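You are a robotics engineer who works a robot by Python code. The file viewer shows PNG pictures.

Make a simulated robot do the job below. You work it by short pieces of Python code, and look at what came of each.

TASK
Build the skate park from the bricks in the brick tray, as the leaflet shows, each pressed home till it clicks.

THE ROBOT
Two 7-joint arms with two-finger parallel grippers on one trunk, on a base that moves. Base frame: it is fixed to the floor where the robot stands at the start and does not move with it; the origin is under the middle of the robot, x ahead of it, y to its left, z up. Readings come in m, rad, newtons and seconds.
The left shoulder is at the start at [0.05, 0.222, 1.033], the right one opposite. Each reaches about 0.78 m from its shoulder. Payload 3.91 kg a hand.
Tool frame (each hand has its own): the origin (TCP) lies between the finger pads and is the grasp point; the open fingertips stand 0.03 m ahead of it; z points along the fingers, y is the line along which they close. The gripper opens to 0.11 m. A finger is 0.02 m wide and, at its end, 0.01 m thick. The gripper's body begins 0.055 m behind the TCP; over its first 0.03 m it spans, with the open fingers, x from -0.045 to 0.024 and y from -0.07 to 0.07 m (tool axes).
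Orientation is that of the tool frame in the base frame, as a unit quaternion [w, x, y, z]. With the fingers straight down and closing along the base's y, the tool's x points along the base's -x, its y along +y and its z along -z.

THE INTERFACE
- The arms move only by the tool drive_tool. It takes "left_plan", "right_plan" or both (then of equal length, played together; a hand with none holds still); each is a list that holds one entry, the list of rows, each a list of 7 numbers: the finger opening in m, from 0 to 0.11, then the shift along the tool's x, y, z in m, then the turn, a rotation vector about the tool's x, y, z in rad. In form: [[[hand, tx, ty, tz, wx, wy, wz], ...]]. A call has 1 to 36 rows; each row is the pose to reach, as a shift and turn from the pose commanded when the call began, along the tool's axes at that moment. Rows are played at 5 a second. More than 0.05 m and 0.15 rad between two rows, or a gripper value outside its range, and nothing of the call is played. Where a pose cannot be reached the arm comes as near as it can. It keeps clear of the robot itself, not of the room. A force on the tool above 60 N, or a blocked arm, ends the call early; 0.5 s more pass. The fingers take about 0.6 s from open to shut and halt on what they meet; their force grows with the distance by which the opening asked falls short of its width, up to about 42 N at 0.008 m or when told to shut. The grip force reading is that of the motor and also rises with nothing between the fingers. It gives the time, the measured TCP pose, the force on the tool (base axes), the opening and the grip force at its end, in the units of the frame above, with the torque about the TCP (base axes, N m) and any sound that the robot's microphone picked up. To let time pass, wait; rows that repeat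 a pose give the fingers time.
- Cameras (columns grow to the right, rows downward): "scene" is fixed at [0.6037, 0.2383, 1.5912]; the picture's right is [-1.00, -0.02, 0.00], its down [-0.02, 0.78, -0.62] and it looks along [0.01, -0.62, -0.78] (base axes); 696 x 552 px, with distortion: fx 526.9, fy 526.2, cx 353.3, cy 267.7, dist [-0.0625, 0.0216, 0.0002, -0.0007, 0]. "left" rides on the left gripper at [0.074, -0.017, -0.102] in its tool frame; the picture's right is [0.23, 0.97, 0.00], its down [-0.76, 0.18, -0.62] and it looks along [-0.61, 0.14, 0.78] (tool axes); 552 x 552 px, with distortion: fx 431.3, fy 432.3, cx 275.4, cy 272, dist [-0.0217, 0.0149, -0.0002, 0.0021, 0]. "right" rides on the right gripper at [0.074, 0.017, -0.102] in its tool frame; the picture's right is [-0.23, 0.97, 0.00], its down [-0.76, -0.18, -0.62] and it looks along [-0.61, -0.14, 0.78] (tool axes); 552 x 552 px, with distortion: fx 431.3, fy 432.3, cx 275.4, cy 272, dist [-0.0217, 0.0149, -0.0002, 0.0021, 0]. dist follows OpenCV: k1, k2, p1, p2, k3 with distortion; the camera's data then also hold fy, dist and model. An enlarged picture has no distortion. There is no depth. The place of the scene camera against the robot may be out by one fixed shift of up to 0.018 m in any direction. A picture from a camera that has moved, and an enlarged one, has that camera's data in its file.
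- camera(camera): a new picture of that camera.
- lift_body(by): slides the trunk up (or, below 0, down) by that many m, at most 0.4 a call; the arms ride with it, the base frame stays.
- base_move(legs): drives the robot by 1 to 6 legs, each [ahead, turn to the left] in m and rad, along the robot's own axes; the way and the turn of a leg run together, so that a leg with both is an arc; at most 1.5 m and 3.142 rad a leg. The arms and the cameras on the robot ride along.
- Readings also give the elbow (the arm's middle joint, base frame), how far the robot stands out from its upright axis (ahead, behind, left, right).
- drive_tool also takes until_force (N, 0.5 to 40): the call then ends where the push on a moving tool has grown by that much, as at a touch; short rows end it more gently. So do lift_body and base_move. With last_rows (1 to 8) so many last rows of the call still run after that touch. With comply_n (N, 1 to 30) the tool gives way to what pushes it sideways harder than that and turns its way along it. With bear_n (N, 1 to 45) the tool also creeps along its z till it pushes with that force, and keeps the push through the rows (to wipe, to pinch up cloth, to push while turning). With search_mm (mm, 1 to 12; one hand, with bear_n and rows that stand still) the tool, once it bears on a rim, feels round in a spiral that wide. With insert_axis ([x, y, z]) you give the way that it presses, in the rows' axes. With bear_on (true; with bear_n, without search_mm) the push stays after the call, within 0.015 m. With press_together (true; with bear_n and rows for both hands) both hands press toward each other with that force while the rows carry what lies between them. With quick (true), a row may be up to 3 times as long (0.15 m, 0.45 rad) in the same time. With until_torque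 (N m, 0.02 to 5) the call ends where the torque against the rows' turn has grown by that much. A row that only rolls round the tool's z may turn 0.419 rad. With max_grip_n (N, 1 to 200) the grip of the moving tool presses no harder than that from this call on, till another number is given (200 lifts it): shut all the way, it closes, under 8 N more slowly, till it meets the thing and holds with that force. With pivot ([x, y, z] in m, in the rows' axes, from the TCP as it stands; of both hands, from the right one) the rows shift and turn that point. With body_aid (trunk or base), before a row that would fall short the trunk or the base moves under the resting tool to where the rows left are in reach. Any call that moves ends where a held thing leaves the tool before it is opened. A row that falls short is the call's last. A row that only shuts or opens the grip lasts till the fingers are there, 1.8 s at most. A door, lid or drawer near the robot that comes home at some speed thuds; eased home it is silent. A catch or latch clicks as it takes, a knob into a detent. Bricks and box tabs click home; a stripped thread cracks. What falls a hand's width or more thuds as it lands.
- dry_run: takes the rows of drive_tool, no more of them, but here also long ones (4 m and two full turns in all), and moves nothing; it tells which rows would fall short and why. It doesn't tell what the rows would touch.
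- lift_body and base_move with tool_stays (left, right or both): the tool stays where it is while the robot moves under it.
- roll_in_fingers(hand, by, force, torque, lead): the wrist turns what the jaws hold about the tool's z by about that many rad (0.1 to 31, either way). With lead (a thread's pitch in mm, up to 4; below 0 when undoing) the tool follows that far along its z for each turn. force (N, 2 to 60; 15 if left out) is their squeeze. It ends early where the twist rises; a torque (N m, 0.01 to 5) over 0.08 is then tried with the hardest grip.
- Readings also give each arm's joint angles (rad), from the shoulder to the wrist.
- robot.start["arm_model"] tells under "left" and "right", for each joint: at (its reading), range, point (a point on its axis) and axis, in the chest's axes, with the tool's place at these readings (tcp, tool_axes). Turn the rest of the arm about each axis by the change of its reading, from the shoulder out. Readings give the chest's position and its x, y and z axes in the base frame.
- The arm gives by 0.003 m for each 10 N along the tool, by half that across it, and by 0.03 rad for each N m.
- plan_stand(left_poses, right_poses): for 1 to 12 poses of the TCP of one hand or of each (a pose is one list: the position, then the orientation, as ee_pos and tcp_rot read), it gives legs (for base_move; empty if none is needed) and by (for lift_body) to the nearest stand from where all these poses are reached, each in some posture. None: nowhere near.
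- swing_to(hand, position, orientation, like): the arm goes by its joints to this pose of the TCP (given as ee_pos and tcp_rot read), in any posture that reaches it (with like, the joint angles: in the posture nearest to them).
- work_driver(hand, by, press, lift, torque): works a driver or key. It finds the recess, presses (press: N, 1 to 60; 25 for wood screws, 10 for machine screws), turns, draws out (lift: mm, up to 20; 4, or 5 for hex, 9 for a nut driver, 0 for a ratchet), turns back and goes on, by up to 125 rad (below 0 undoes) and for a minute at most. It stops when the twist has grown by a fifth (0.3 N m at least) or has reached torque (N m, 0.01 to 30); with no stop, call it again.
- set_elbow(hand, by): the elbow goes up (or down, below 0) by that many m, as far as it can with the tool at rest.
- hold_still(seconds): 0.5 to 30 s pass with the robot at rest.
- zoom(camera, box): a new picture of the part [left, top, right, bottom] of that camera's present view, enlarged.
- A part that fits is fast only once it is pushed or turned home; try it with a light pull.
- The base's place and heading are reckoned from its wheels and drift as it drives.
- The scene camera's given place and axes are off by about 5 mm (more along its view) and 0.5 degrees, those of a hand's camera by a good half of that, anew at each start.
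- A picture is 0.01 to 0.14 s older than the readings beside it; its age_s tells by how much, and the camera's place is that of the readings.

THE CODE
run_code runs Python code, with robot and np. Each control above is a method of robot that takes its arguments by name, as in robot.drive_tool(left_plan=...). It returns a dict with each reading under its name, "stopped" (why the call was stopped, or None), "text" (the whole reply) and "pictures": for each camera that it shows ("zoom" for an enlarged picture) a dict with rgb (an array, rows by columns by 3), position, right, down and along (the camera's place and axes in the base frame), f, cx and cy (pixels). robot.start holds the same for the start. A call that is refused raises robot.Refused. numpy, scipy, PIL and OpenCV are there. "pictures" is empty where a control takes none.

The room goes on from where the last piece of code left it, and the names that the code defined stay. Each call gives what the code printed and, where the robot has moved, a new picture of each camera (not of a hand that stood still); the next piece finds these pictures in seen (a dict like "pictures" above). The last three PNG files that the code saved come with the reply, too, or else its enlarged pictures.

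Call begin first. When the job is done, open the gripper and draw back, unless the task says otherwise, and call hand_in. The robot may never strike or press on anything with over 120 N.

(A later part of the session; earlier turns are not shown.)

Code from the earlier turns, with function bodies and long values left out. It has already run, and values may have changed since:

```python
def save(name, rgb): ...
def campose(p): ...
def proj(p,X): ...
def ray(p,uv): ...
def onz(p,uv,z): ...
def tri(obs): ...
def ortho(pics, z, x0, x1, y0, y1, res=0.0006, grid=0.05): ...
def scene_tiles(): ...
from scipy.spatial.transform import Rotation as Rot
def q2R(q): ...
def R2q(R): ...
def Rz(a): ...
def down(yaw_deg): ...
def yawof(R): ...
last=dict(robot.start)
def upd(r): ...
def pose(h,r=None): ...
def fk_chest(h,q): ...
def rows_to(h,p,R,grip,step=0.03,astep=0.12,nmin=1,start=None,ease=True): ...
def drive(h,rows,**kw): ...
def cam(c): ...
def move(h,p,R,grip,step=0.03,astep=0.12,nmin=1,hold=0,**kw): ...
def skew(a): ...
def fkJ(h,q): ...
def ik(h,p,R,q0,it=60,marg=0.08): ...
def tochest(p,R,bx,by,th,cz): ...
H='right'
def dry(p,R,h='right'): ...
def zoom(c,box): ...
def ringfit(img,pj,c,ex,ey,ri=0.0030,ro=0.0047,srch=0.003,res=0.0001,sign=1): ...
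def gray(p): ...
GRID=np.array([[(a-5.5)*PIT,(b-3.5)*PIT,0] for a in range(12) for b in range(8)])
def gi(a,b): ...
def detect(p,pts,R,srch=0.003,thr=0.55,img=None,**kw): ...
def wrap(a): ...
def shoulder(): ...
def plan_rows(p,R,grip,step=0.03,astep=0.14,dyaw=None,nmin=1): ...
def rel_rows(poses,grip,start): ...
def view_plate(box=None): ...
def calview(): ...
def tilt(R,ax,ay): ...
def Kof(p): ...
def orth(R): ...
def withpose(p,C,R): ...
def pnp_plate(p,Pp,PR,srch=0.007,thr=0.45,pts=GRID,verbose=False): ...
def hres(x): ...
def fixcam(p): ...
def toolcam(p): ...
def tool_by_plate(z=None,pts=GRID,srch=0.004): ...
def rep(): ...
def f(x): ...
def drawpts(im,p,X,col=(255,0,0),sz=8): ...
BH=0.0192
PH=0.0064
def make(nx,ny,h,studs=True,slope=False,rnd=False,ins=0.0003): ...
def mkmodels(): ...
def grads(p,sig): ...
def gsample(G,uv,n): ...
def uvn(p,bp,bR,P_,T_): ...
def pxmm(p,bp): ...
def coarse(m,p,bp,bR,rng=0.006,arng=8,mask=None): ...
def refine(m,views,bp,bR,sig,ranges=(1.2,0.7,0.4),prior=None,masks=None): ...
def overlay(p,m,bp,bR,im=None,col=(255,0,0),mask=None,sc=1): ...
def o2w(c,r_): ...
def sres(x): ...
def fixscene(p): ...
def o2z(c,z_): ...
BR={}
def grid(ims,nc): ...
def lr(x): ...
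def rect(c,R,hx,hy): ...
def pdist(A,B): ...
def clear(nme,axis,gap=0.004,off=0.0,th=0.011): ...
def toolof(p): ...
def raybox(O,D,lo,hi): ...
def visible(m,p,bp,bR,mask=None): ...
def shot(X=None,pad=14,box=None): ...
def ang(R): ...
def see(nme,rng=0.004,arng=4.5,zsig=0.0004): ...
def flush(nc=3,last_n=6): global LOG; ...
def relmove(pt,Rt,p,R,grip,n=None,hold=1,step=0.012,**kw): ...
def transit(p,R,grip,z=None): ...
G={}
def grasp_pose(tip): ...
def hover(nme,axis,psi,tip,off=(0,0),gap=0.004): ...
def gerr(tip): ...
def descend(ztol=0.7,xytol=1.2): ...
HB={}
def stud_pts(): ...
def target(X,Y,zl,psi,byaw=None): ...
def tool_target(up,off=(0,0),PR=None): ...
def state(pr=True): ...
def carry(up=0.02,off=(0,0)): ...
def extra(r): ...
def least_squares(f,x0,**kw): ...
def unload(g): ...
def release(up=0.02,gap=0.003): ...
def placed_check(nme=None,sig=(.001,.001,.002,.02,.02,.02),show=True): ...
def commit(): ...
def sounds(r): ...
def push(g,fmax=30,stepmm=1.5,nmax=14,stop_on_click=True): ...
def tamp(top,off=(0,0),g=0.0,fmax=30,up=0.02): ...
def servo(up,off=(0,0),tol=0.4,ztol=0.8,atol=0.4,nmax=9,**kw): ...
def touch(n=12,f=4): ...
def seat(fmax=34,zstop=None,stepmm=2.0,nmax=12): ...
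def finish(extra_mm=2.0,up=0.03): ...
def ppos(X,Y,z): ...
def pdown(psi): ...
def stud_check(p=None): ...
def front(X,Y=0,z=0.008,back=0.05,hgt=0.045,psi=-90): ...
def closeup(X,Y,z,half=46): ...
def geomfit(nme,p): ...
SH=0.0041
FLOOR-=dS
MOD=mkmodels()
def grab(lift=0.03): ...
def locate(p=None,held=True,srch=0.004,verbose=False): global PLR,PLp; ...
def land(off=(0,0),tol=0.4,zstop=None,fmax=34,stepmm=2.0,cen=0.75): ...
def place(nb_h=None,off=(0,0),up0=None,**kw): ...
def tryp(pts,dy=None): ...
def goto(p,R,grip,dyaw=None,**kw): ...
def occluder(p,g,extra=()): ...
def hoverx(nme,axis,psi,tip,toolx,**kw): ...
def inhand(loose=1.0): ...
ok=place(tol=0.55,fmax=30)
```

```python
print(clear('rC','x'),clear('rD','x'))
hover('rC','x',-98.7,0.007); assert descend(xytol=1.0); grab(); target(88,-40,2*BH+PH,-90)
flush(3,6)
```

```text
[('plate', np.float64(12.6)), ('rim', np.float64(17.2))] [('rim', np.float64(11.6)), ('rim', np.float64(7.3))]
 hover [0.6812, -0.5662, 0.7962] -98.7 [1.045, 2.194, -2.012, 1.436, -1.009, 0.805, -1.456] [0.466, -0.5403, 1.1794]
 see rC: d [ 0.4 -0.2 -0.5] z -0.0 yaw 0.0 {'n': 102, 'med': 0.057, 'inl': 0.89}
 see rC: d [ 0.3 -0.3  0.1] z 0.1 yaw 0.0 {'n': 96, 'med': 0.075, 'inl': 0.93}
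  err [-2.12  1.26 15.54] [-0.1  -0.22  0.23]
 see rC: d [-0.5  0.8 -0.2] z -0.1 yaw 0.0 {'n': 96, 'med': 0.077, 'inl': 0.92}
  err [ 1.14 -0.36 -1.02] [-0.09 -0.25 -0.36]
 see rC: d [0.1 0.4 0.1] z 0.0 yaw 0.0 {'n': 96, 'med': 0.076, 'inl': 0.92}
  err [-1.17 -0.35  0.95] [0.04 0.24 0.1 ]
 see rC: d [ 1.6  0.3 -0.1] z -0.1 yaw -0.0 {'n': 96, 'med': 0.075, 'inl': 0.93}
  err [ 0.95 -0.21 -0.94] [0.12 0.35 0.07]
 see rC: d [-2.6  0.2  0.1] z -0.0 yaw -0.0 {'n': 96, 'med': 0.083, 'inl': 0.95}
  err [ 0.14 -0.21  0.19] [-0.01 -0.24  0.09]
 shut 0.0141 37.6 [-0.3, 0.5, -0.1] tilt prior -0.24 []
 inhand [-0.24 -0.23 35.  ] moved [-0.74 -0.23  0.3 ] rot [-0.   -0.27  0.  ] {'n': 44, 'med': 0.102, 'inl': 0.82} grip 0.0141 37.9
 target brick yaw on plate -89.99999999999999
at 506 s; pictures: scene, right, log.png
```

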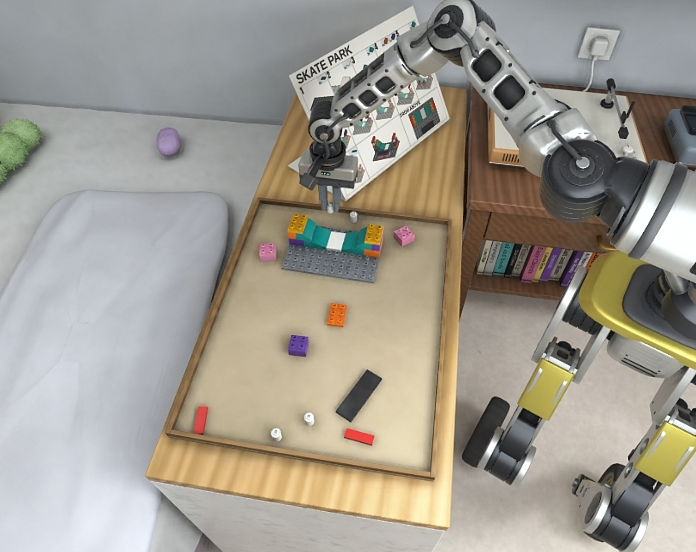

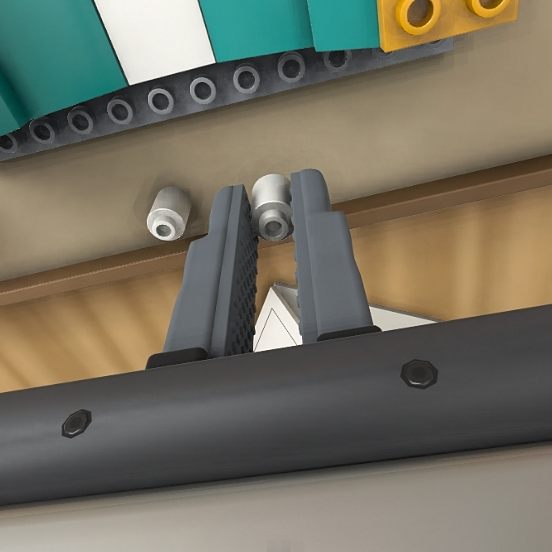

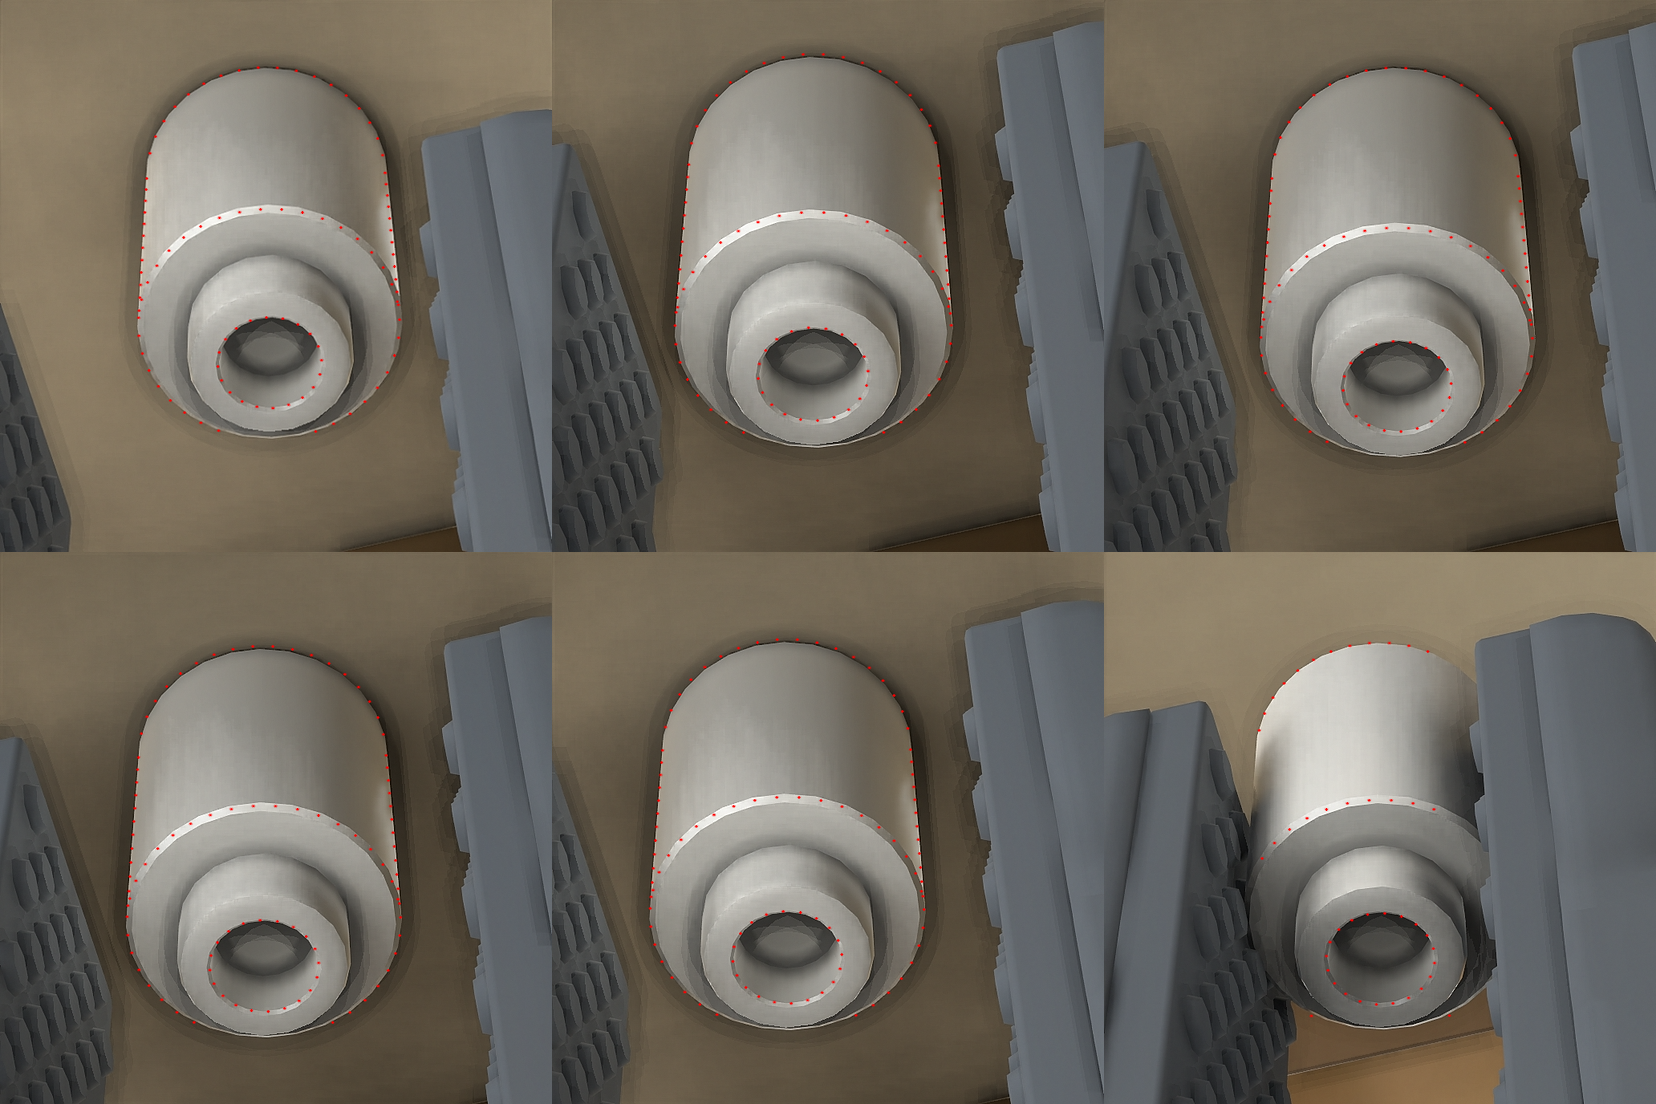

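```python
MOD['r11']=make(1,1,BH,rnd=True,ins=0.00025)
ok=place(tol=0.5,fmax=16,stepmm=1.2); print(ok)
if ok: finish(1.5); stud_check()
flush(3,3)
```

```text
carry [0.927, 2.063, -1.756, 1.274, -0.962, 0.979, -1.398] [0.5041, -0.5172, 1.1791]
 inhand [-0.41 -0.24 35.3 ] moved [-0.17 -0.    0.3 ] rot [ 0.   -0.27 -0.  ] {'n': 44, 'med': 0.089, 'inl': 0.82} grip 0.0141 37.2
  brick-target mm [ 1.17  0.36 19.14] deg [ 0.33  0.   -0.2 ] studs 14/14/60 med 0.09 dP [-1.5 -0.9 -0.9] yaw -8.87 F [0.7, 0.4, -0.3]
  brick-target mm [-0.65 -0.35  6.57] deg [-0.16 -0.08 -0.21] studs 13/13/60 med 0.06 dP [ 1.1  1.5 -0.3] yaw -8.88 F [-1.2, -0.1, 0.0]
  brick-target mm [-0.74 -0.39  6.62] deg [-0.17 -0.07 -0.2 ] studs 13/13/60 med 0.08 dP [-0.1 -0.1 -0. ] yaw -8.88 F [-0.6, 0.0, 0.0]
  brick-target mm [-0.71 -0.16  5.63] deg [-0.16 -0.04  0.33] studs 12/12/60 med 0.06 dP [-0.4 -1.5  1.2] yaw -8.87 F [0.0, -0.8, 0.1]
  brick-target mm [ 0.78 -0.19  5.76] deg [ 0.12 -0.   -0.03] studs 13/13/60 med 0.10 dP [ 0.5 -0.  -0.7] yaw -8.87 F [-0.6, 0.0, -1.2]
  brick-target mm [0.51 0.36 5.82] deg [ 0.09 -0.02 -0.03] studs 13/13/60 med 0.07 dP [-0.4  1.  -0.4] yaw -8.97 F [-0.2, -0.3, 0.1]
  brick-target mm [0.6  0.29 5.88] deg [ 0.1  -0.03 -0.06] studs 13/13/60 med 0.10 dP [ 0.   0.  -0.1] yaw -8.96 F [0.1, -0.2, 0.7]
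  brick-target mm [-0.48  0.19  5.86] deg [ 0.08 -0.03 -0.05] studs 13/13/60 med 0.08 dP [-0.1 -0.6 -0.3] yaw -8.97 F [0.6, -0.4, -0.1]
STOPPED: stopped in row 8 (right hand): the force on the tool changed by as much as was asked; the commanded pose now lies on the row's line, as far along as the tool got
  brick-target mm [ 0.09 -0.39  1.59] deg [ 0.07  0.17 -0.18] studs 13/13/60 med 0.08 dP [ 0.2 -0.5  2.3] yaw -8.82 F [0.5, 0.5, 0.2]
   seat [ 0.12 -0.4   1.54] [ 0.11 -0.07 -0.12] [-0.2, -0.5, 1.5] [0.01, -0.03, 0.01] []
   seat [ 0.11 -0.41  1.5 ] [ 0.12 -0.07 -0.13] [-0.4, -0.2, 2.6] [-0.03, -0.02, -0.03] []
   seat [ 0.1  -0.42  1.02] [ 0.12 -0.08 -0.15] [0.5, 0.3, 3.7] [0.02, 0.01, 0.01] []
   seat [ 0.06 -0.4  -0.12] [ 0.14 -0.25 -0.11] [0.6, -0.1, 4.7] [-0.03, -0.05, 0.0] ['heard: click']
True
   extra [ 0.08 -0.41 -0.16] [-0.8, -0.4, 6.8] []
  unloaded [0.0, -0.1, 0.5]
  open 0.0217 []
  placed rC: off [0.22 0.03 0.23] deg [ 0.27 -0.2  -0.  ] {'n': 80, 'med': 0.03, 'inl': 0.97}
  studs of yelB dz [-0.02, -0.05, -0.01, 0.06, 0.01] res [0.0, 0.1, 0.0, 0.0, 0.1]
  studs of rC dz [0.1] res [0.1]
at 528 s; pictures: scene, right, log.png
```

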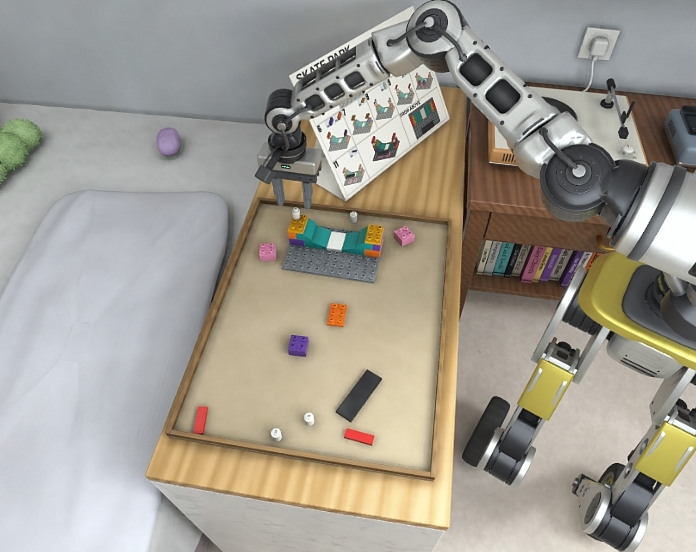

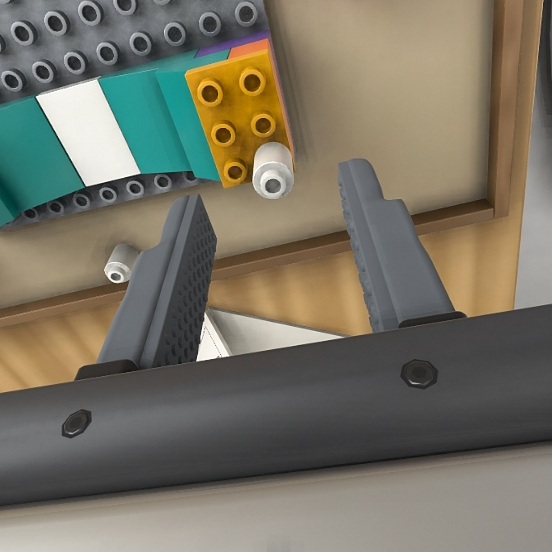

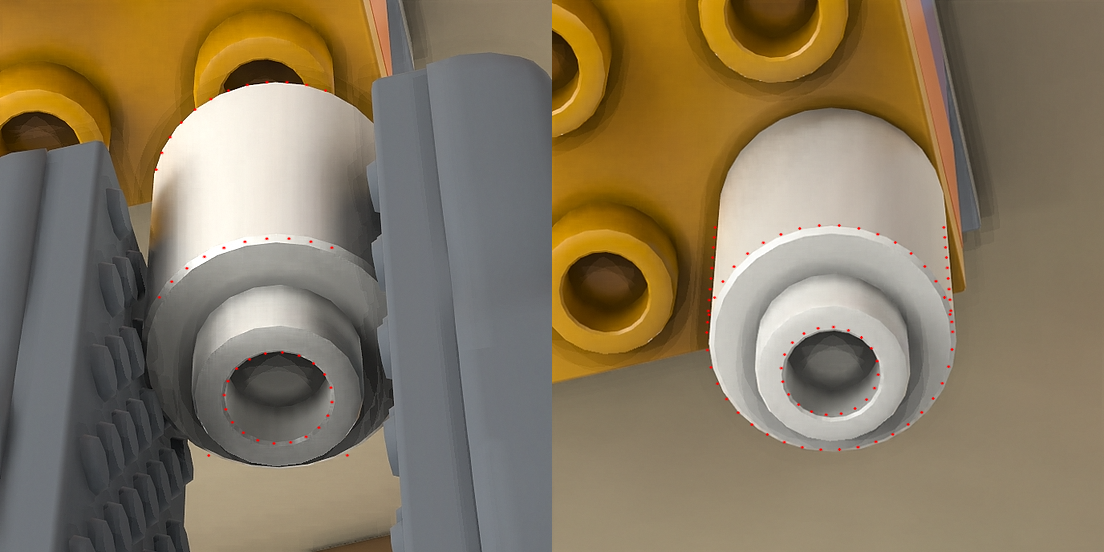

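```python
hover('rD','x',-98.7,0.007); assert descend(xytol=1.3,ztol=1.0); grab(); target(-88,-40,2*BH+PH,-90)
ok=place(tol=0.55,fmax=16,stepmm=1.2); print(ok)
if ok: finish(1.5); stud_check()
flush(3,3)
```

```text
hover [0.6298, -0.5704, 0.7917] -98.7 [1.049, 2.328, -2.068, 1.616, -1.079, 0.731, -1.435] [0.4323, -0.5537, 1.191]
 see rD: d [ 0.3 -1.3 -0.4] z 0.1 yaw 0.0 {'n': 102, 'med': 0.052, 'inl': 0.99}
 see rD: d [ 0.9  0.3 -0.4] z -0.3 yaw 0.0 {'n': 98, 'med': 0.063, 'inl': 0.9}
  err [-1.29 -1.07 15.63] [ 0.16  0.08 -0.15]
 see rD: d [-1.4 -0.1  0.3] z -0.0 yaw 0.0 {'n': 96, 'med': 0.065, 'inl': 0.9}
  err [0.57 1.14 1.1 ] [0.12 0.1  0.38]
 see rD: d [ 1.9 -0.2 -0.2] z -0.3 yaw 0.0 {'n': 96, 'med': 0.061, 'inl': 0.86}
  err [-0.46 -0.64 -0.09] [ 0.14  0.09 -0.12]
 shut 0.0143 39.8 [-0.9, -0.7, -0.6] tilt prior 0.09 []
 inhand [-0.65 -0.26 34.8 ] moved [-0.74 -0.26  0.39] rot [0.   0.05 0.  ] {'n': 48, 'med': 0.12, 'inl': 0.81} grip 0.0149 0.3
 target brick yaw on plate -89.99999999999999
 carry [0.716, 2.48, -1.876, 2.072, -1.157, 0.559, -1.145] [0.4146, -0.5197, 1.2674]
 inhand [-0.74 -0.26 34.87] moved [-0.09  0.    0.07] rot [0.01 0.07 0.  ] {'n': 44, 'med': 0.145, 'inl': 0.91} grip 0.0142 40.5
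  brick-target mm [-0.51  0.77 20.22] deg [ 0.03 -0.11  0.07] studs 6/6/60 med 0.10 dP [ 0.2 -0.3  1.2] yaw -8.99 F [0.3, 0.0, -1.0]
  brick-target mm [ 0.86 -0.29  5.31] deg [ 0.03 -0.01 -0.42] studs 6/6/60 med 0.08 dP [-0.3 -0.4 -0.9] yaw -8.97 F [-0.4, 0.2, 0.1]
  brick-target mm [0.59 0.58 5.11] deg [ 0.03 -0.05  0.1 ] studs 6/6/60 med 0.11 dP [-0.1  0.   0.8] yaw -8.93 F [-0.5, -0.5, -0.2]
  brick-target mm [-0.21 -0.45  5.04] deg [ 0.07 -0.04  0.09] studs 6/6/60 med 0.10 dP [ 1.1  0.3 -0.1] yaw -9.02 F [0.2, 0.5, -1.2]
STOPPED: stopped in row 9 (right hand): the force on the tool changed by as much as was asked; the commanded pose now lies on the row's line, as far along as the tool got
  brick-target mm [ 0.16 -0.55  2.31] deg [ 0.03 -0.03  0.11] studs 6/6/60 med 0.10 dP [-0.8 -0.3 -0.1] yaw -9.04 F [-0.5, -0.2, -0.2]
   seat [ 0.17 -0.55  2.3 ] [ 0.01 -0.06  0.12] [0.1, 1.2, 2.5] [-0.05, 0.02, 0.02] []
   seat [ 0.23 -0.51  1.48] [-0.05  0.17  0.09] [-1.9, 0.8, 2.8] [-0.01, 0.06, 0.02] []
   seat [ 0.18 -0.55 -0.39] [ 0.04 -0.12  0.12] [-1.1, 0.7, 5.3] [0.0, 0.02, 0.01] ['heard: click']
True
   extra [ 0.2  -0.57 -0.45] [-2.3, -0.3, 9.0] []
  unloaded [0.1, -0.4, -0.3]
  open 0.0209 []
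  placed rD: off [0.32 0.14 0.32] deg [ 0.34 -0.22 -0.  ] {'n': 79, 'med': 0.037, 'inl': 0.97}
  studs of yelA dz [0.01, 0.06, -0.02, 0.0, -0.09] res [0.0, 0.2, 0.3, 0.0, 0.1]
  studs of rD dz [-0.03] res [0.1]
at 554 s; pictures: scene, right, log.png
```

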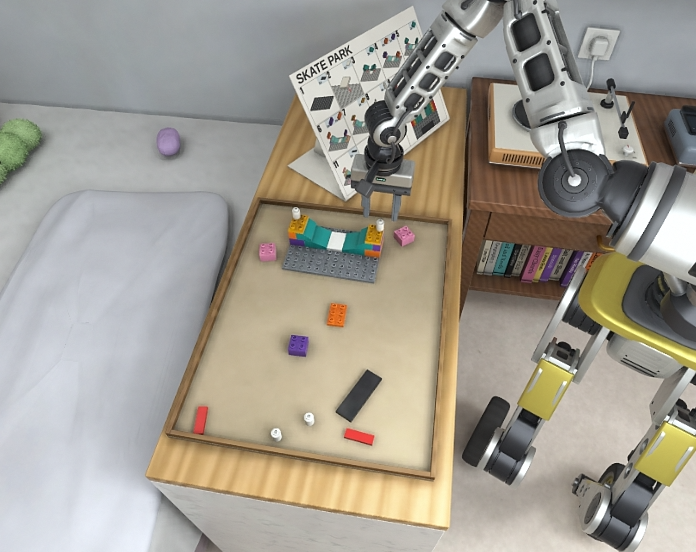

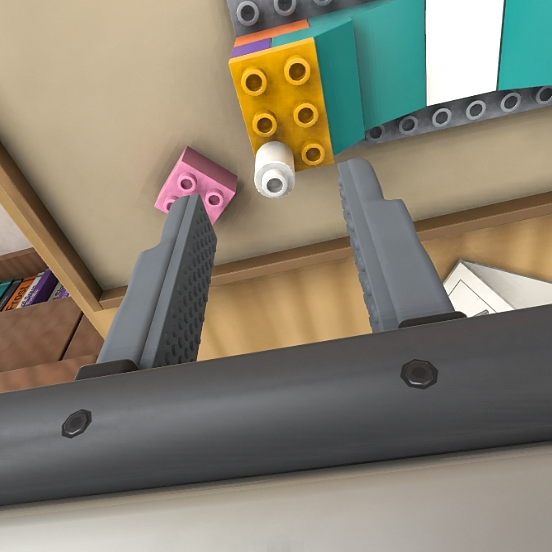

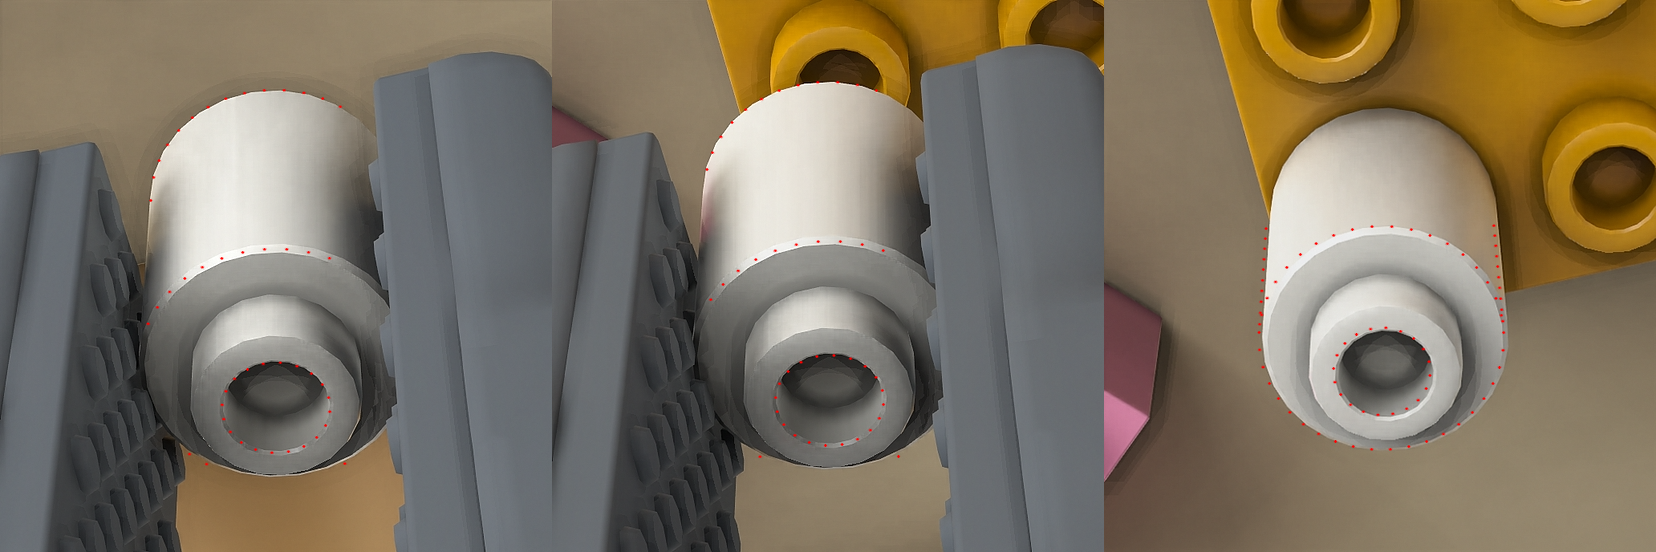

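```python
hover('rA','x',-97.5,0.007); assert descend(xytol=1.3,ztol=1.0); grab(); target(88,-8,2*BH+PH,-90)
ok=place(tol=0.55,fmax=16,stepmm=1.2); print(ok)
if ok: finish(1.5); stud_check()
flush(3,3)
```

```text
hover [0.7376, -0.0755, 0.7936] -97.5 [0.572, 0.991, -0.449, 1.361, -2.079, 1.651, -0.358] [0.5893, -0.3228, 0.9706]
 see rA: d [-2.3  0.3 -0.8] z -0.3 yaw 0.0 {'n': 102, 'med': 0.051, 'inl': 0.94}
 see rA: d [ 1.  -1.   0.4] z 0.2 yaw 0.0 {'n': 100, 'med': 0.1, 'inl': 0.93}
  err [-1.5  -0.26 19.01] [-0.16 -0.19  0.19]
 see rA: d [-0.8  1.7  0.2] z 0.3 yaw 0.0 {'n': 95, 'med': 0.126, 'inl': 0.92}
  err [-1.02  0.31  0.04] [ 0.24  0.12 -0.22]
 shut 0.0143 32.8 [-0.9, 0.2, 0.1] tilt prior 0.12 []
 inhand [-0.71 -0.37 34.5 ] moved [-0.26 -0.37 -0.04] rot [0.01 0.14 0.  ] {'n': 44, 'med': 0.043, 'inl': 0.77} grip 0.0143 32.4
 target brick yaw on plate -89.99999999999999
 carry [0.553, 2.047, -1.567, 1.363, -0.782, 0.848, -1.375] [0.527, -0.4825, 1.2102]
 inhand [-0.69 -0.43 34.56] moved [ 0.01 -0.06  0.07] rot [0.01 0.13 0.  ] {'n': 45, 'med': 0.037, 'inl': 0.8} grip 0.0143 33.0
  brick-target mm [-0.22  0.52 22.62] deg [ 0.   -0.34 -0.15] studs 22/22/56 med 0.05 dP [-0.2 -1.1 -0.6] yaw -9.06 F [-0.6, 1.0, 0.0]
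  brick-target mm [1.46 0.21 6.02] deg [-0.09  0.04  0.22] studs 21/21/55 med 0.05 dP [-0.1 -0.7  0.1] yaw -9.01 F [0.1, -0.2, 0.0]
  brick-target mm [-0.17  0.03  7.1 ] deg [-0.1   0.04  0.21] studs 22/22/55 med 0.06 dP [-1.4 -0.  -0.1] yaw -9.04 F [-0.9, 0.1, 0.7]
  brick-target mm [-0.11  0.06  6.18] deg [-0.13 -0.    0.22] studs 22/22/55 med 0.05 dP [ 2.1 -0.8  0. ] yaw -9.13 F [0.2, -0.5, 0.3]
STOPPED: stopped in row 7 (right hand): the force on the tool changed by as much as was asked; the commanded pose now lies on the row's line, as far along as the tool got
  brick-target mm [-0.36 -0.05  3.18] deg [-0.09  0.06  0.22] studs 21/21/55 med 0.05 dP [-1.7  1.   0.3] yaw -9.04 F [-1.2, 0.3, 0.3]
   seat [-0.42 -0.06  3.17] [-0.11  0.04  0.2 ] [-0.4, -0.6, 2.6] [0.0, 0.04, 0.0] []
   seat [-0.41 -0.06  3.17] [-0.13 -0.03  0.2 ] [-0.7, 0.1, 5.6] [-0.04, -0.02, 0.0] []
   seat [-0.4  -0.05  3.14] [-0.14 -0.08  0.15] [-1.4, 0.3, 8.7] [0.0, 0.02, 0.0] []
   seat [-0.43 -0.03  3.22] [-0.12 -0.36  0.17] [-0.7, 1.6, 9.9] [-0.05, -0.05, -0.03] []
   seat [-0.4  -0.05  3.14] [-0.24 -0.39  0.12] [0.3, -0.7, 11.4] [-0.06, -0.02, -0.01] []
   seat [-0.35 -0.08  3.07] [-0.26 -0.18  0.08] [-1.7, 0.8, 14.2] [-0.09, 0.05, -0.01] []
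   seat [-0.32 -0.08  3.11] [-0.17  0.    0.06] [-3.1, 1.3, 17.0] [-0.05, 0.11, 0.0] []
False
at 584 s; pictures: scene, right, log.png
```

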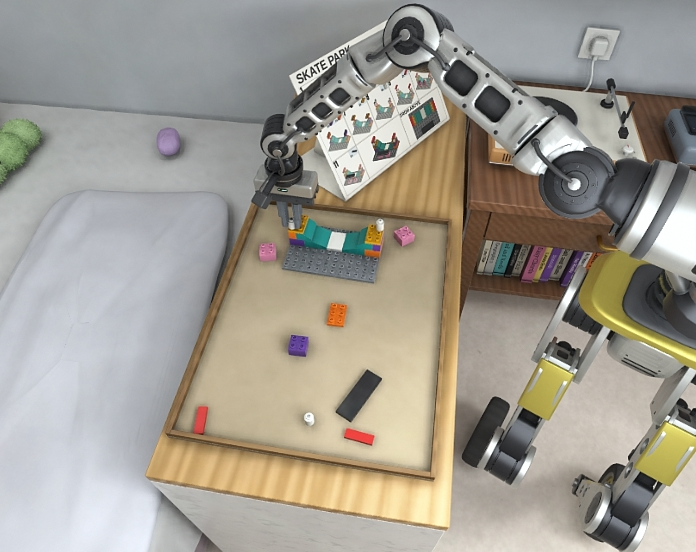

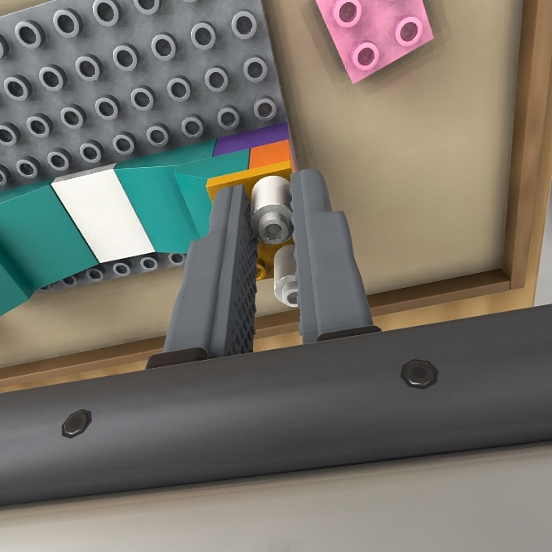

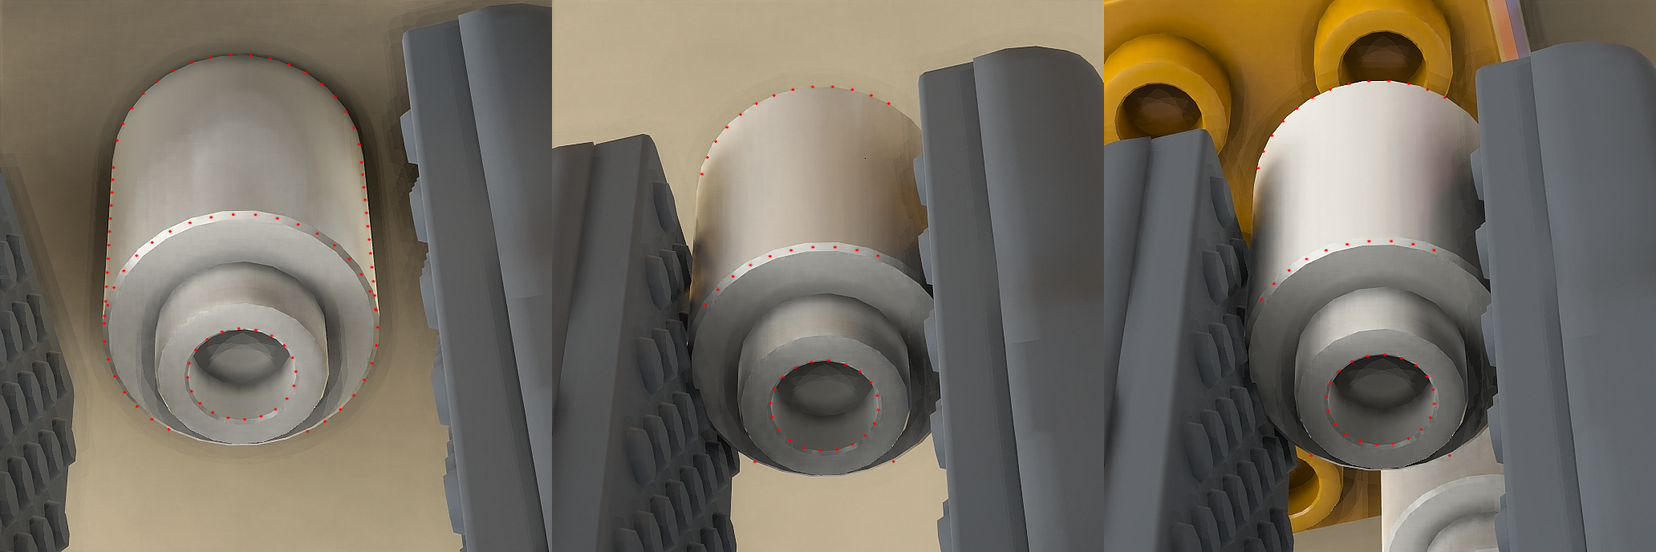

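```python
def land(off=(0,0),tol=0.4,zstop=None,fmax=34,stepmm=2.0,cen=0.6,bias=(0,0),tries=5):
    aim=np.sign(np.array(off,float))*0.1+np.array(bias,float)
    for tr in range(tries):
        ok=servo(SH+0.0016,aim,tol=tol,until_force=4)
        e,w=touch()
        if np.linalg.norm(e[:2]-bias)<cen and e[2]<SH*1000+0.3: break
        drive(H,[[G['g'],0,0,-0.003,0,0,0]]*3); inhand(); locate(); state()
    else: print('not centred'); return False
    h=seat(fmax=fmax,zstop=zstop,stepmm=stepmm); return any('click' in x for x in h)
unload(G['g']); drive(H,[[G['g'],0,0,-0.003,0,0,0]]*3); inhand(); locate(); state()
ok=land(tol=0.4,fmax=12,stepmm=1.2,bias=(0.15,-0.35),cen=0.45); print(ok)
if ok: finish(1.5); stud_check()
flush(3,3)
```

```text
unloaded [0.9, 0.9, 2.3]
 inhand [-0.72 -0.43 34.6 ] moved [-0.03 -0.    0.04] rot [0.   0.13 0.  ] {'n': 44, 'med': 0.035, 'inl': 0.8} grip 0.0143 32.9
  brick-target mm [-1.61  0.36  5.16] deg [-0.07  0.13  0.18] studs 22/22/55 med 0.06 dP [ 0.7  1.4 -0.7] yaw -9.08 F [0.2, -0.9, 0.6]
  brick-target mm [ 0.26 -0.61  5.48] deg [-0.13  0.05 -0.3 ] studs 21/21/55 med 0.04 dP [-0.7 -1.6 -0.1] yaw -9.06 F [-0.1, -0.4, 0.6]
STOPPED: stopped in row 8 (right hand): the force on the tool changed by as much as was asked; the commanded pose now lies on the row's line, as far along as the tool got
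  brick-target mm [-0.09 -0.98  1.61] deg [-0.05  0.06 -0.42] studs 21/21/55 med 0.06 dP [ 1.   1.6 -0. ] yaw -8.97 F [-0.3, -0.3, 0.4]
 inhand [-0.73 -0.43 34.61] moved [-0.    0.    0.01] rot [0.   0.13 0.  ] {'n': 44, 'med': 0.034, 'inl': 0.75} grip 0.0143 32.9
  brick-target mm [-0.23 -0.85  1.97] deg [-0.18  0.73 -0.42] studs 21/21/55 med 0.06 dP [ 0.4 -0.2  2. ] yaw -8.99 F [-0.2, 0.2, 0.0]
  brick-target mm [-0.2  -0.88  1.95] deg [0.   1.3  0.25] studs 21/21/55 med 0.05 dP [ 2.9 -0.7  1.7] yaw -9.07 F [-0.6, -0.4, -0.9]
  brick-target mm [-0.2  -0.91  2.03] deg [ 0.29  1.08 -0.35] studs 22/22/55 med 0.05 dP [ 0.  -0.6  2.8] yaw -8.95 F [-1.2, -0.9, -0.6]
  brick-target mm [-0.19 -0.95  2.08] deg [ 0.03  1.31 -0.11] studs 21/21/55 med 0.05 dP [1.3 0.9 0.9] yaw -8.71 F [0.2, 0.2, 0.0]
  brick-target mm [-0.2  -0.95  2.2 ] deg [-0.23  1.05 -0.39] studs 22/22/55 med 0.04 dP [1.3 0.1 1.9] yaw -8.40 F [0.2, 0.8, -0.6]
  brick-target mm [-4.64 -0.5  22.79] deg [-0.02 -5.47 -0.03] studs 21/21/56 med 0.05 dP [ 0.2  0.9 -8.5] yaw -8.21 F [-0.3, -0.1, 0.0]
  brick-target mm [ 0.15 -1.66  4.93] deg [ 0.04 -0.09 -0.09] studs 20/20/55 med 0.04 dP [-0.7  0.  -1.6] yaw -8.35 F [-0.1, 0.6, -0.4]
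  brick-target mm [-0.31 -0.42  5.85] deg [-0.01 -0.07 -0.05] studs 22/22/55 med 0.04 dP [ 1.6 -0.2  1.2] yaw -8.34 F [-0.4, -1.2, 1.0]
  brick-target mm [-0.16 -0.48  5.95] deg [ 0.   -0.09 -0.07] studs 22/22/55 med 0.06 dP [ 0. -0. -0.] yaw -8.34 F [0.1, 0.3, -0.8]
STOPPED: stopped in row 11 (right hand): the force on the tool changed by as much as was asked; the commanded pose now lies on the row's line, as far along as the tool got
  brick-target mm [-0.17 -0.96  0.84] deg [ 0.11  0.02 -0.07] studs 21/21/55 med 0.04 dP [-0.4 -0.  -0.4] yaw -8.28 F [-0.2, 0.0, -1.3]
 inhand [-0.74 -0.44 34.63] moved [-0.02 -0.01  0.02] rot [0.   0.13 0.  ] {'n': 44, 'med': 0.032, 'inl': 0.77} grip 0.0143 33.4
  brick-target mm [-0.22 -0.87  0.91] deg [-0.03  0.83 -0.32] studs 21/21/55 med 0.06 dP [0.3 0.3 0.6] yaw -7.90 F [0.0, 0.7, -1.3]
  brick-target mm [-0.24 -0.89  0.87] deg [ 0.15  1.24 -0.11] studs 21/21/55 med 0.06 dP [ 1.7 -0.   4.1] yaw -7.80 F [-0.4, 0.3, 0.0]
  brick-target mm [-0.27 -0.93  0.87] deg [-0.15  2.24  0.12] studs 21/21/55 med 0.05 dP [ 1.7 -0.5  3. ] yaw -7.93 F [0.4, -0.5, -1.2]
  brick-target mm [-0.25 -0.95  0.87] deg [ 0.23  1.57 -0.4 ] studs 22/22/55 med 0.05 dP [0.2 1.1 1.1] yaw -7.48 F [-0.5, 1.1, 0.1]
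  brick-target mm [-0.22 -0.98  0.86] deg [ 0.13  1.16 -0.01] studs 22/22/56 med 0.05 dP [ 3.1 -0.2  3.2] yaw -7.34 F [-0.6, 0.8, 0.0]
Traceback (most recent call last):
  File "code67", line 12, in <module>
    ok=land(tol=0.4,fmax=12,stepmm=1.2,bias=(0.15,-0.35),cen=0.45); print(ok)
  File "code67", line 5, in land
    ok=servo(SH+0.0016,aim,tol=tol,until_force=4)
  File "code41", line 12, in servo
    locate(); e,w=state()
    ~~~~~~^^
  File "code48", line 25, in locate
    if np.median(e)>0.6: raise RuntimeError('bad plate fit '+inf)
                         ^^^^^^^^^^^^^^^^^^^^^^^^^^^^^^^^^^^^^^^^
RuntimeError: bad plate fit studs 3/13/56 med 1.86 dP [-0.5  0.9  2.3] yaw -9.32
at 606 s; pictures: scene, right, 1030_zoom.png, 1032_zoom.png, 1034_zoom.png
```

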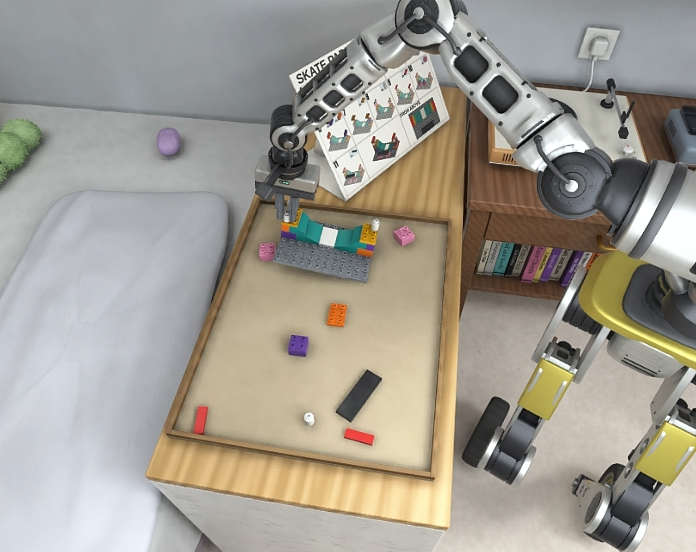

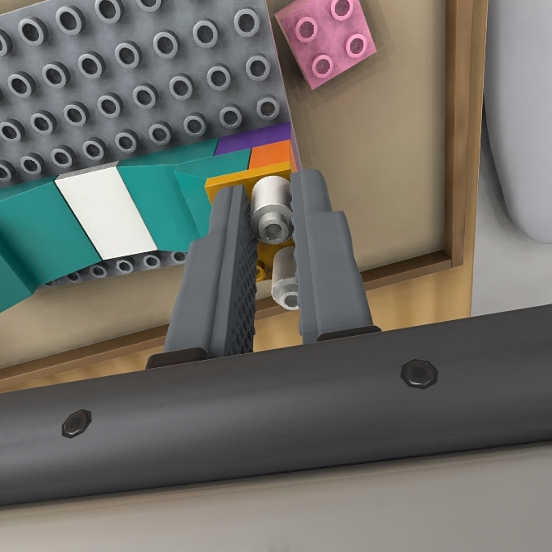

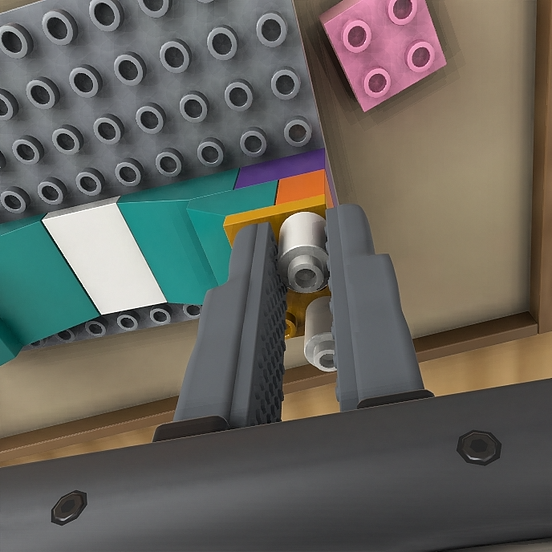

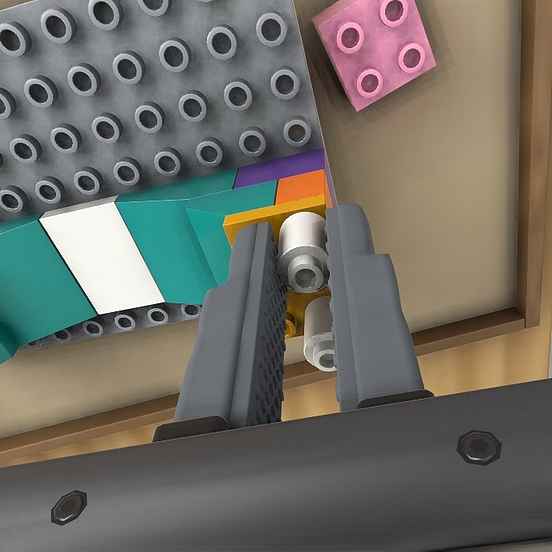

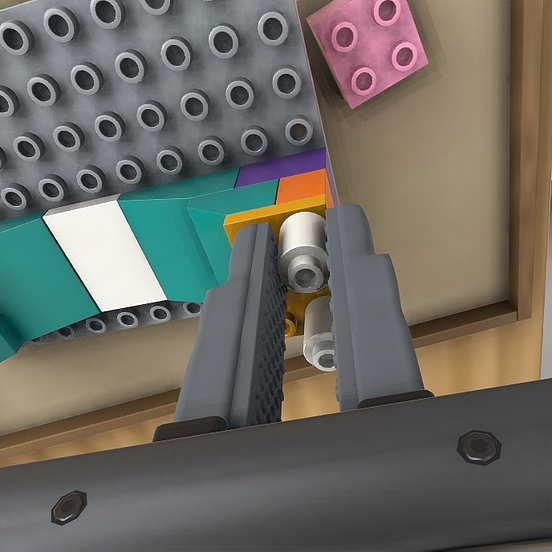

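```python
pt,Rt=pose(H); print(pt,np.degrees(Rot.from_matrix(Rt@down(-98).T).as_rotvec()),last['right_ft_force'])
p=shot(box=[20,0,480,460]); pt,Rt=toolof(p)
PRg=Rt@HB['R']@G['tR'].T; PRg=Rot.from_rotvec([0,-0.025,0]).as_matrix()@PRg
Pg=pt+Rt@HB['p']-PRg@(G['tp']+[-0.0002,-0.0009,0.0009])
t,Rcp,n,e,Pp,PR=pnp_plate(p,Pg,PRg,srch=0.004,thr=0.35,pts=GRID[GRID[:,1]>0]); print(n,e,Pp,np.degrees(Rot.from_matrix(PR).as_rotvec()))
cs=np.array([[sx*0.096,sy*0.064,-SH-PH] for sx in(1,-1) for sy in (1,-1)]); C4=Pp+cs@PR.T; print(C4,(C4[:,2]-FLOOR)*1000)
print('post',(PR.T@(pt+Rt@HB['p']-Pp)-G['tp'])*1000,np.degrees(Rot.from_matrix(PR.T@Rt@HB['R']@G['tR'].T).as_rotvec()))
m=MOD['b22'];b=BR['pinkA']; bp,bR,sc=coarse(m,p,np.r_[b['p'][:2],FLOOR],b['R'],0.005,4.5); bp,bR,inf=refine(m,[p],bp,bR,[.005,.005,.001,1e-4,1e-4,.1]); print('pink',bp-b['p'],ang(bR)-ang(b['R']),inf)
print('pink in plate frame',(bp+m['verts']@bR.T-Pp)@PR*1000)
z=robot.zoom(camera='scene',box=[245,190,405,300]); save('a.png',z['pictures']['zoom']['rgb'])
```

```text
[ 0.7579 -0.4865  0.8459] [-1.1219 -6.7475  0.6087] [0.6, -0.9, -0.4]
20 0.044608046086844134 [ 0.6849 -0.4688  0.7563] [-0.5371 -8.9367 -7.2247]
[[ 0.7887 -0.4175  0.7609]
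 [ 0.7725 -0.5445  0.7609]
 [ 0.6005 -0.3936  0.7311]
 [ 0.5844 -0.5206  0.731 ]] [29.5979 29.5352 -0.2616 -0.3243]
post [-0.2474 -0.9322  0.9391] [-0.1696  2.0602 -0.1224]
pink [ 0.0008  0.0006 -0.0006] 0.07719213488934429 {'n': 197, 'med': 0.122, 'inl': 0.91}
pink in plate frame [[125.8254  42.786  -45.2374]
 [133.8635  12.458  -46.4878]
 [ 95.8671  34.6512 -40.5169]
 [103.9051   4.3233 -41.7674]
 [ 98.853   34.6606 -21.5505]
 [106.8911   4.3327 -22.801 ]
 [128.8114  42.7954 -26.271 ]
 [136.8494  12.4674 -27.5214]]
at 606 s; pictures: a.png
```

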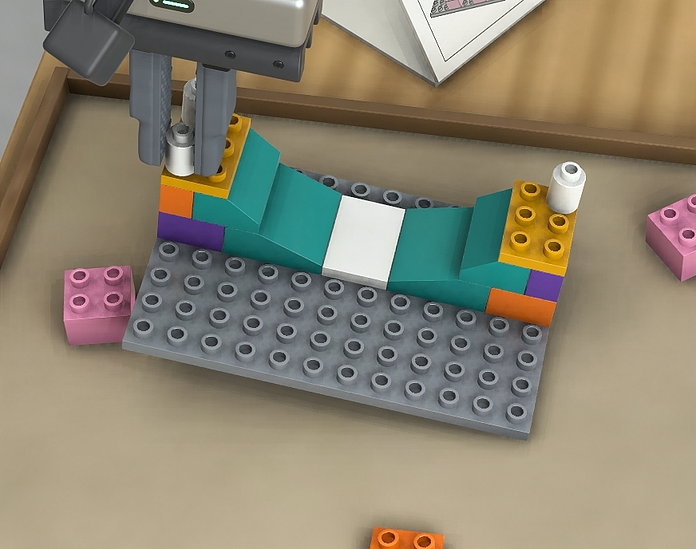

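```python
ex_=PR[:,0].copy();ex_[2]=0;ex_/=np.linalg.norm(ex_); yaw_=np.arctan2(ex_[1],ex_[0]); N0=(C4[2]+C4[3])/2; N0[2]=FLOOR
a0=np.arcsin(PR[2,0]); st=toolof(p); ps=[]
Rrel=PR.T@st[1]; prel=PR.T@(st[0]-N0)
Rfin=G['tR']@HB['R'].T; post=G['tp']+[0.096-0.0002,-0.0009,SH+PH+0.0009]
for k in range(1,21):
    t_=k/20; sh_=min(1,t_*2.2)*0.012; a=a0*(1-max(0,(t_-0.15)/0.85))
    Q=Rz(yaw_)@Rot.from_rotvec([0,-a,0]).as_matrix()
    Rl=Rrel@Rot.from_rotvec(Rot.from_matrix(Rrel.T@Rfin).as_rotvec()*t_).as_matrix()
    Rw=Q@Rl; ps.append((N0-ex_*sh_+Q@post-Rw@HB['p'],Rw))
print(st[0],ps[0][0],ps[-1][0],np.degrees(Rot.from_matrix(ps[-1][1]@down(np.degrees(yaw_)-90).T).as_rotvec()))
r=drive(H,rel_rows(ps,G['g'],st),until_force=4); print(sounds(r),r['right_ee_pos'],r['right_ft_force'])
PLR=Rz(yaw_); PLp=N0-ex_*0.012+ex_*0.096+[0,0,SH+PH]
p=shot(box=[20,0,480,460]); t,Rcp,n,e,Pp,PR=pnp_plate(p,PLp,PLR,srch=0.005,thr=0.35,pts=GRID[GRID[:,1]>0]); print(n,e,Pp,np.degrees(Rot.from_matrix(PR).as_rotvec()))
C4=Pp+cs@PR.T; print((C4[:,2]-FLOOR)*1000)
```

```text
[ 0.7598 -0.4865  0.8455] [ 0.7585 -0.4862  0.8458] [ 0.7623 -0.4868  0.8181] [-0.1295  0.0151  0.    ]
[] [0.7602, -0.4861, 0.8176] [0.0, -0.2, 0.5]
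20 0.033245940298732304 [ 0.6742 -0.468   0.7409] [-0.0996  0.0737 -7.0697]
[-1.1255 -0.8935 -0.8999 -0.6679]
at 610 s; pictures: scene, right, 1039_zoom.png
```

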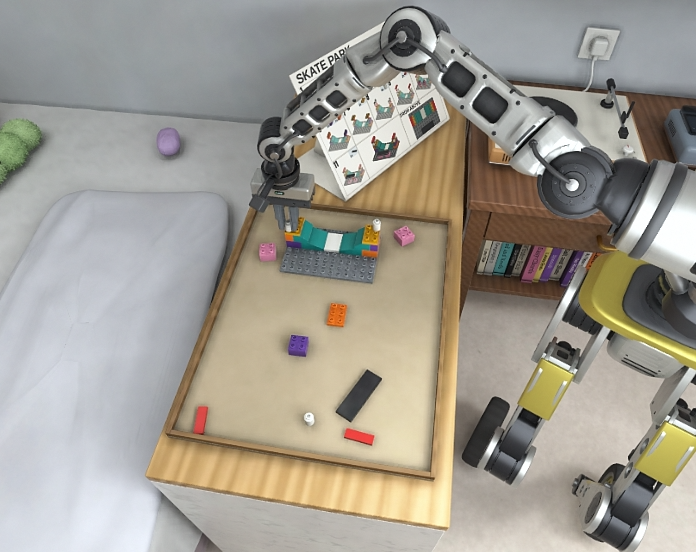

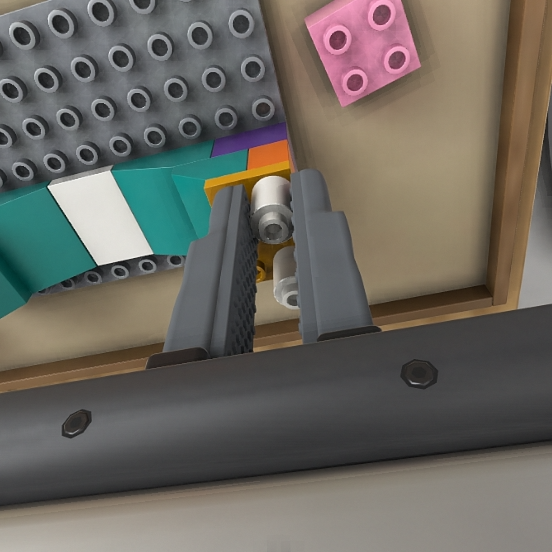

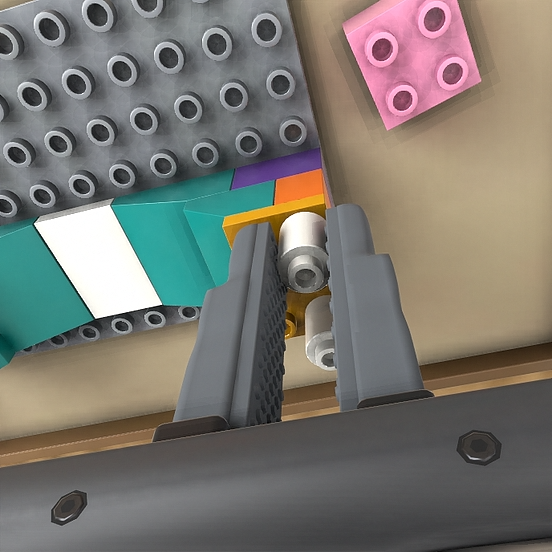

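```python
PLp=Pp.copy();PLR=Rz(np.radians(ang(PR))); PZ0=0.7418
def land(off=(0,0),tol=0.4,zstop=None,fmax=34,stepmm=2.0,cen=0.6,bias=(0,0),tries=5):
    aim=np.sign(np.array(off,float))*0.1+np.array(bias,float)
    for tr in range(tries):
        ok=servo(SH+0.0016,aim,tol=tol,until_force=4)
        e,w=touch()
        if e[2]<3.5: break          # in the lead-in or deeper: never lift
        if np.linalg.norm(e[:2]-bias)<cen and e[2]<SH*1000+0.3: break
        drive(H,[[G['g'],0,0,-0.003,0,0,0]]*3); inhand(); locate(); e2,_=state()
        if e2[2]<e[2]+0.8: print('plate follows?'); return False
    else: print('not centred'); return False
    h=seat(fmax=fmax,zstop=zstop,stepmm=stepmm); return any('click' in x for x in h)
locate(); state()
h=seat(fmax=12,stepmm=1.0); print(h)
if any('click' in x for x in h): finish(1.5); stud_check()
flush(3,3)
```

```text
brick-target mm [-0.13 -0.95  1.08] deg [-0.27 -0.35 -0.28] studs 21/21/55 med 0.04 dP [0. 0. 0.] yaw -7.07 F [0.0, -0.2, 0.5]
   seat [-0.15 -0.94  1.15] [-0.28 -0.38 -0.27] [-1.5, -0.4, 1.6] [0.0, 0.02, 0.0] []
   seat [-0.15 -0.93  1.16] [-0.28 -0.47 -0.26] [-0.7, 0.2, 1.9] [-0.02, 0.02, 0.01] []
   seat [-0.15 -0.93  0.44] [-0.25 -0.64 -0.29] [1.4, -0.2, 4.1] [-0.01, -0.01, 0.01] []
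   seat [-0.12 -0.97 -0.97] [-0.21 -0.47 -0.3 ] [-0.3, -0.6, 3.5] [0.04, 0.03, 0.01] ['heard: click']
['heard: click']
   extra [-0.11 -0.97 -0.99] [-1.8, 0.4, 6.4] []
  unloaded [0.9, -0.1, 0.7]
  open 0.0216 []
  placed rA: off [0.25 0.19 0.41] deg [ 0.13 -0.35 -0.  ] {'n': 81, 'med': 0.036, 'inl': 0.98}
  studs of yelB dz [0.05, 0.1, 0.1] res [0.1, 0.0, 0.1]
  studs of rC dz [0.17] res [0.2]
  studs of rA dz [-0.2] res [0.3]
at 620 s; pictures: scene, right, log.png
```

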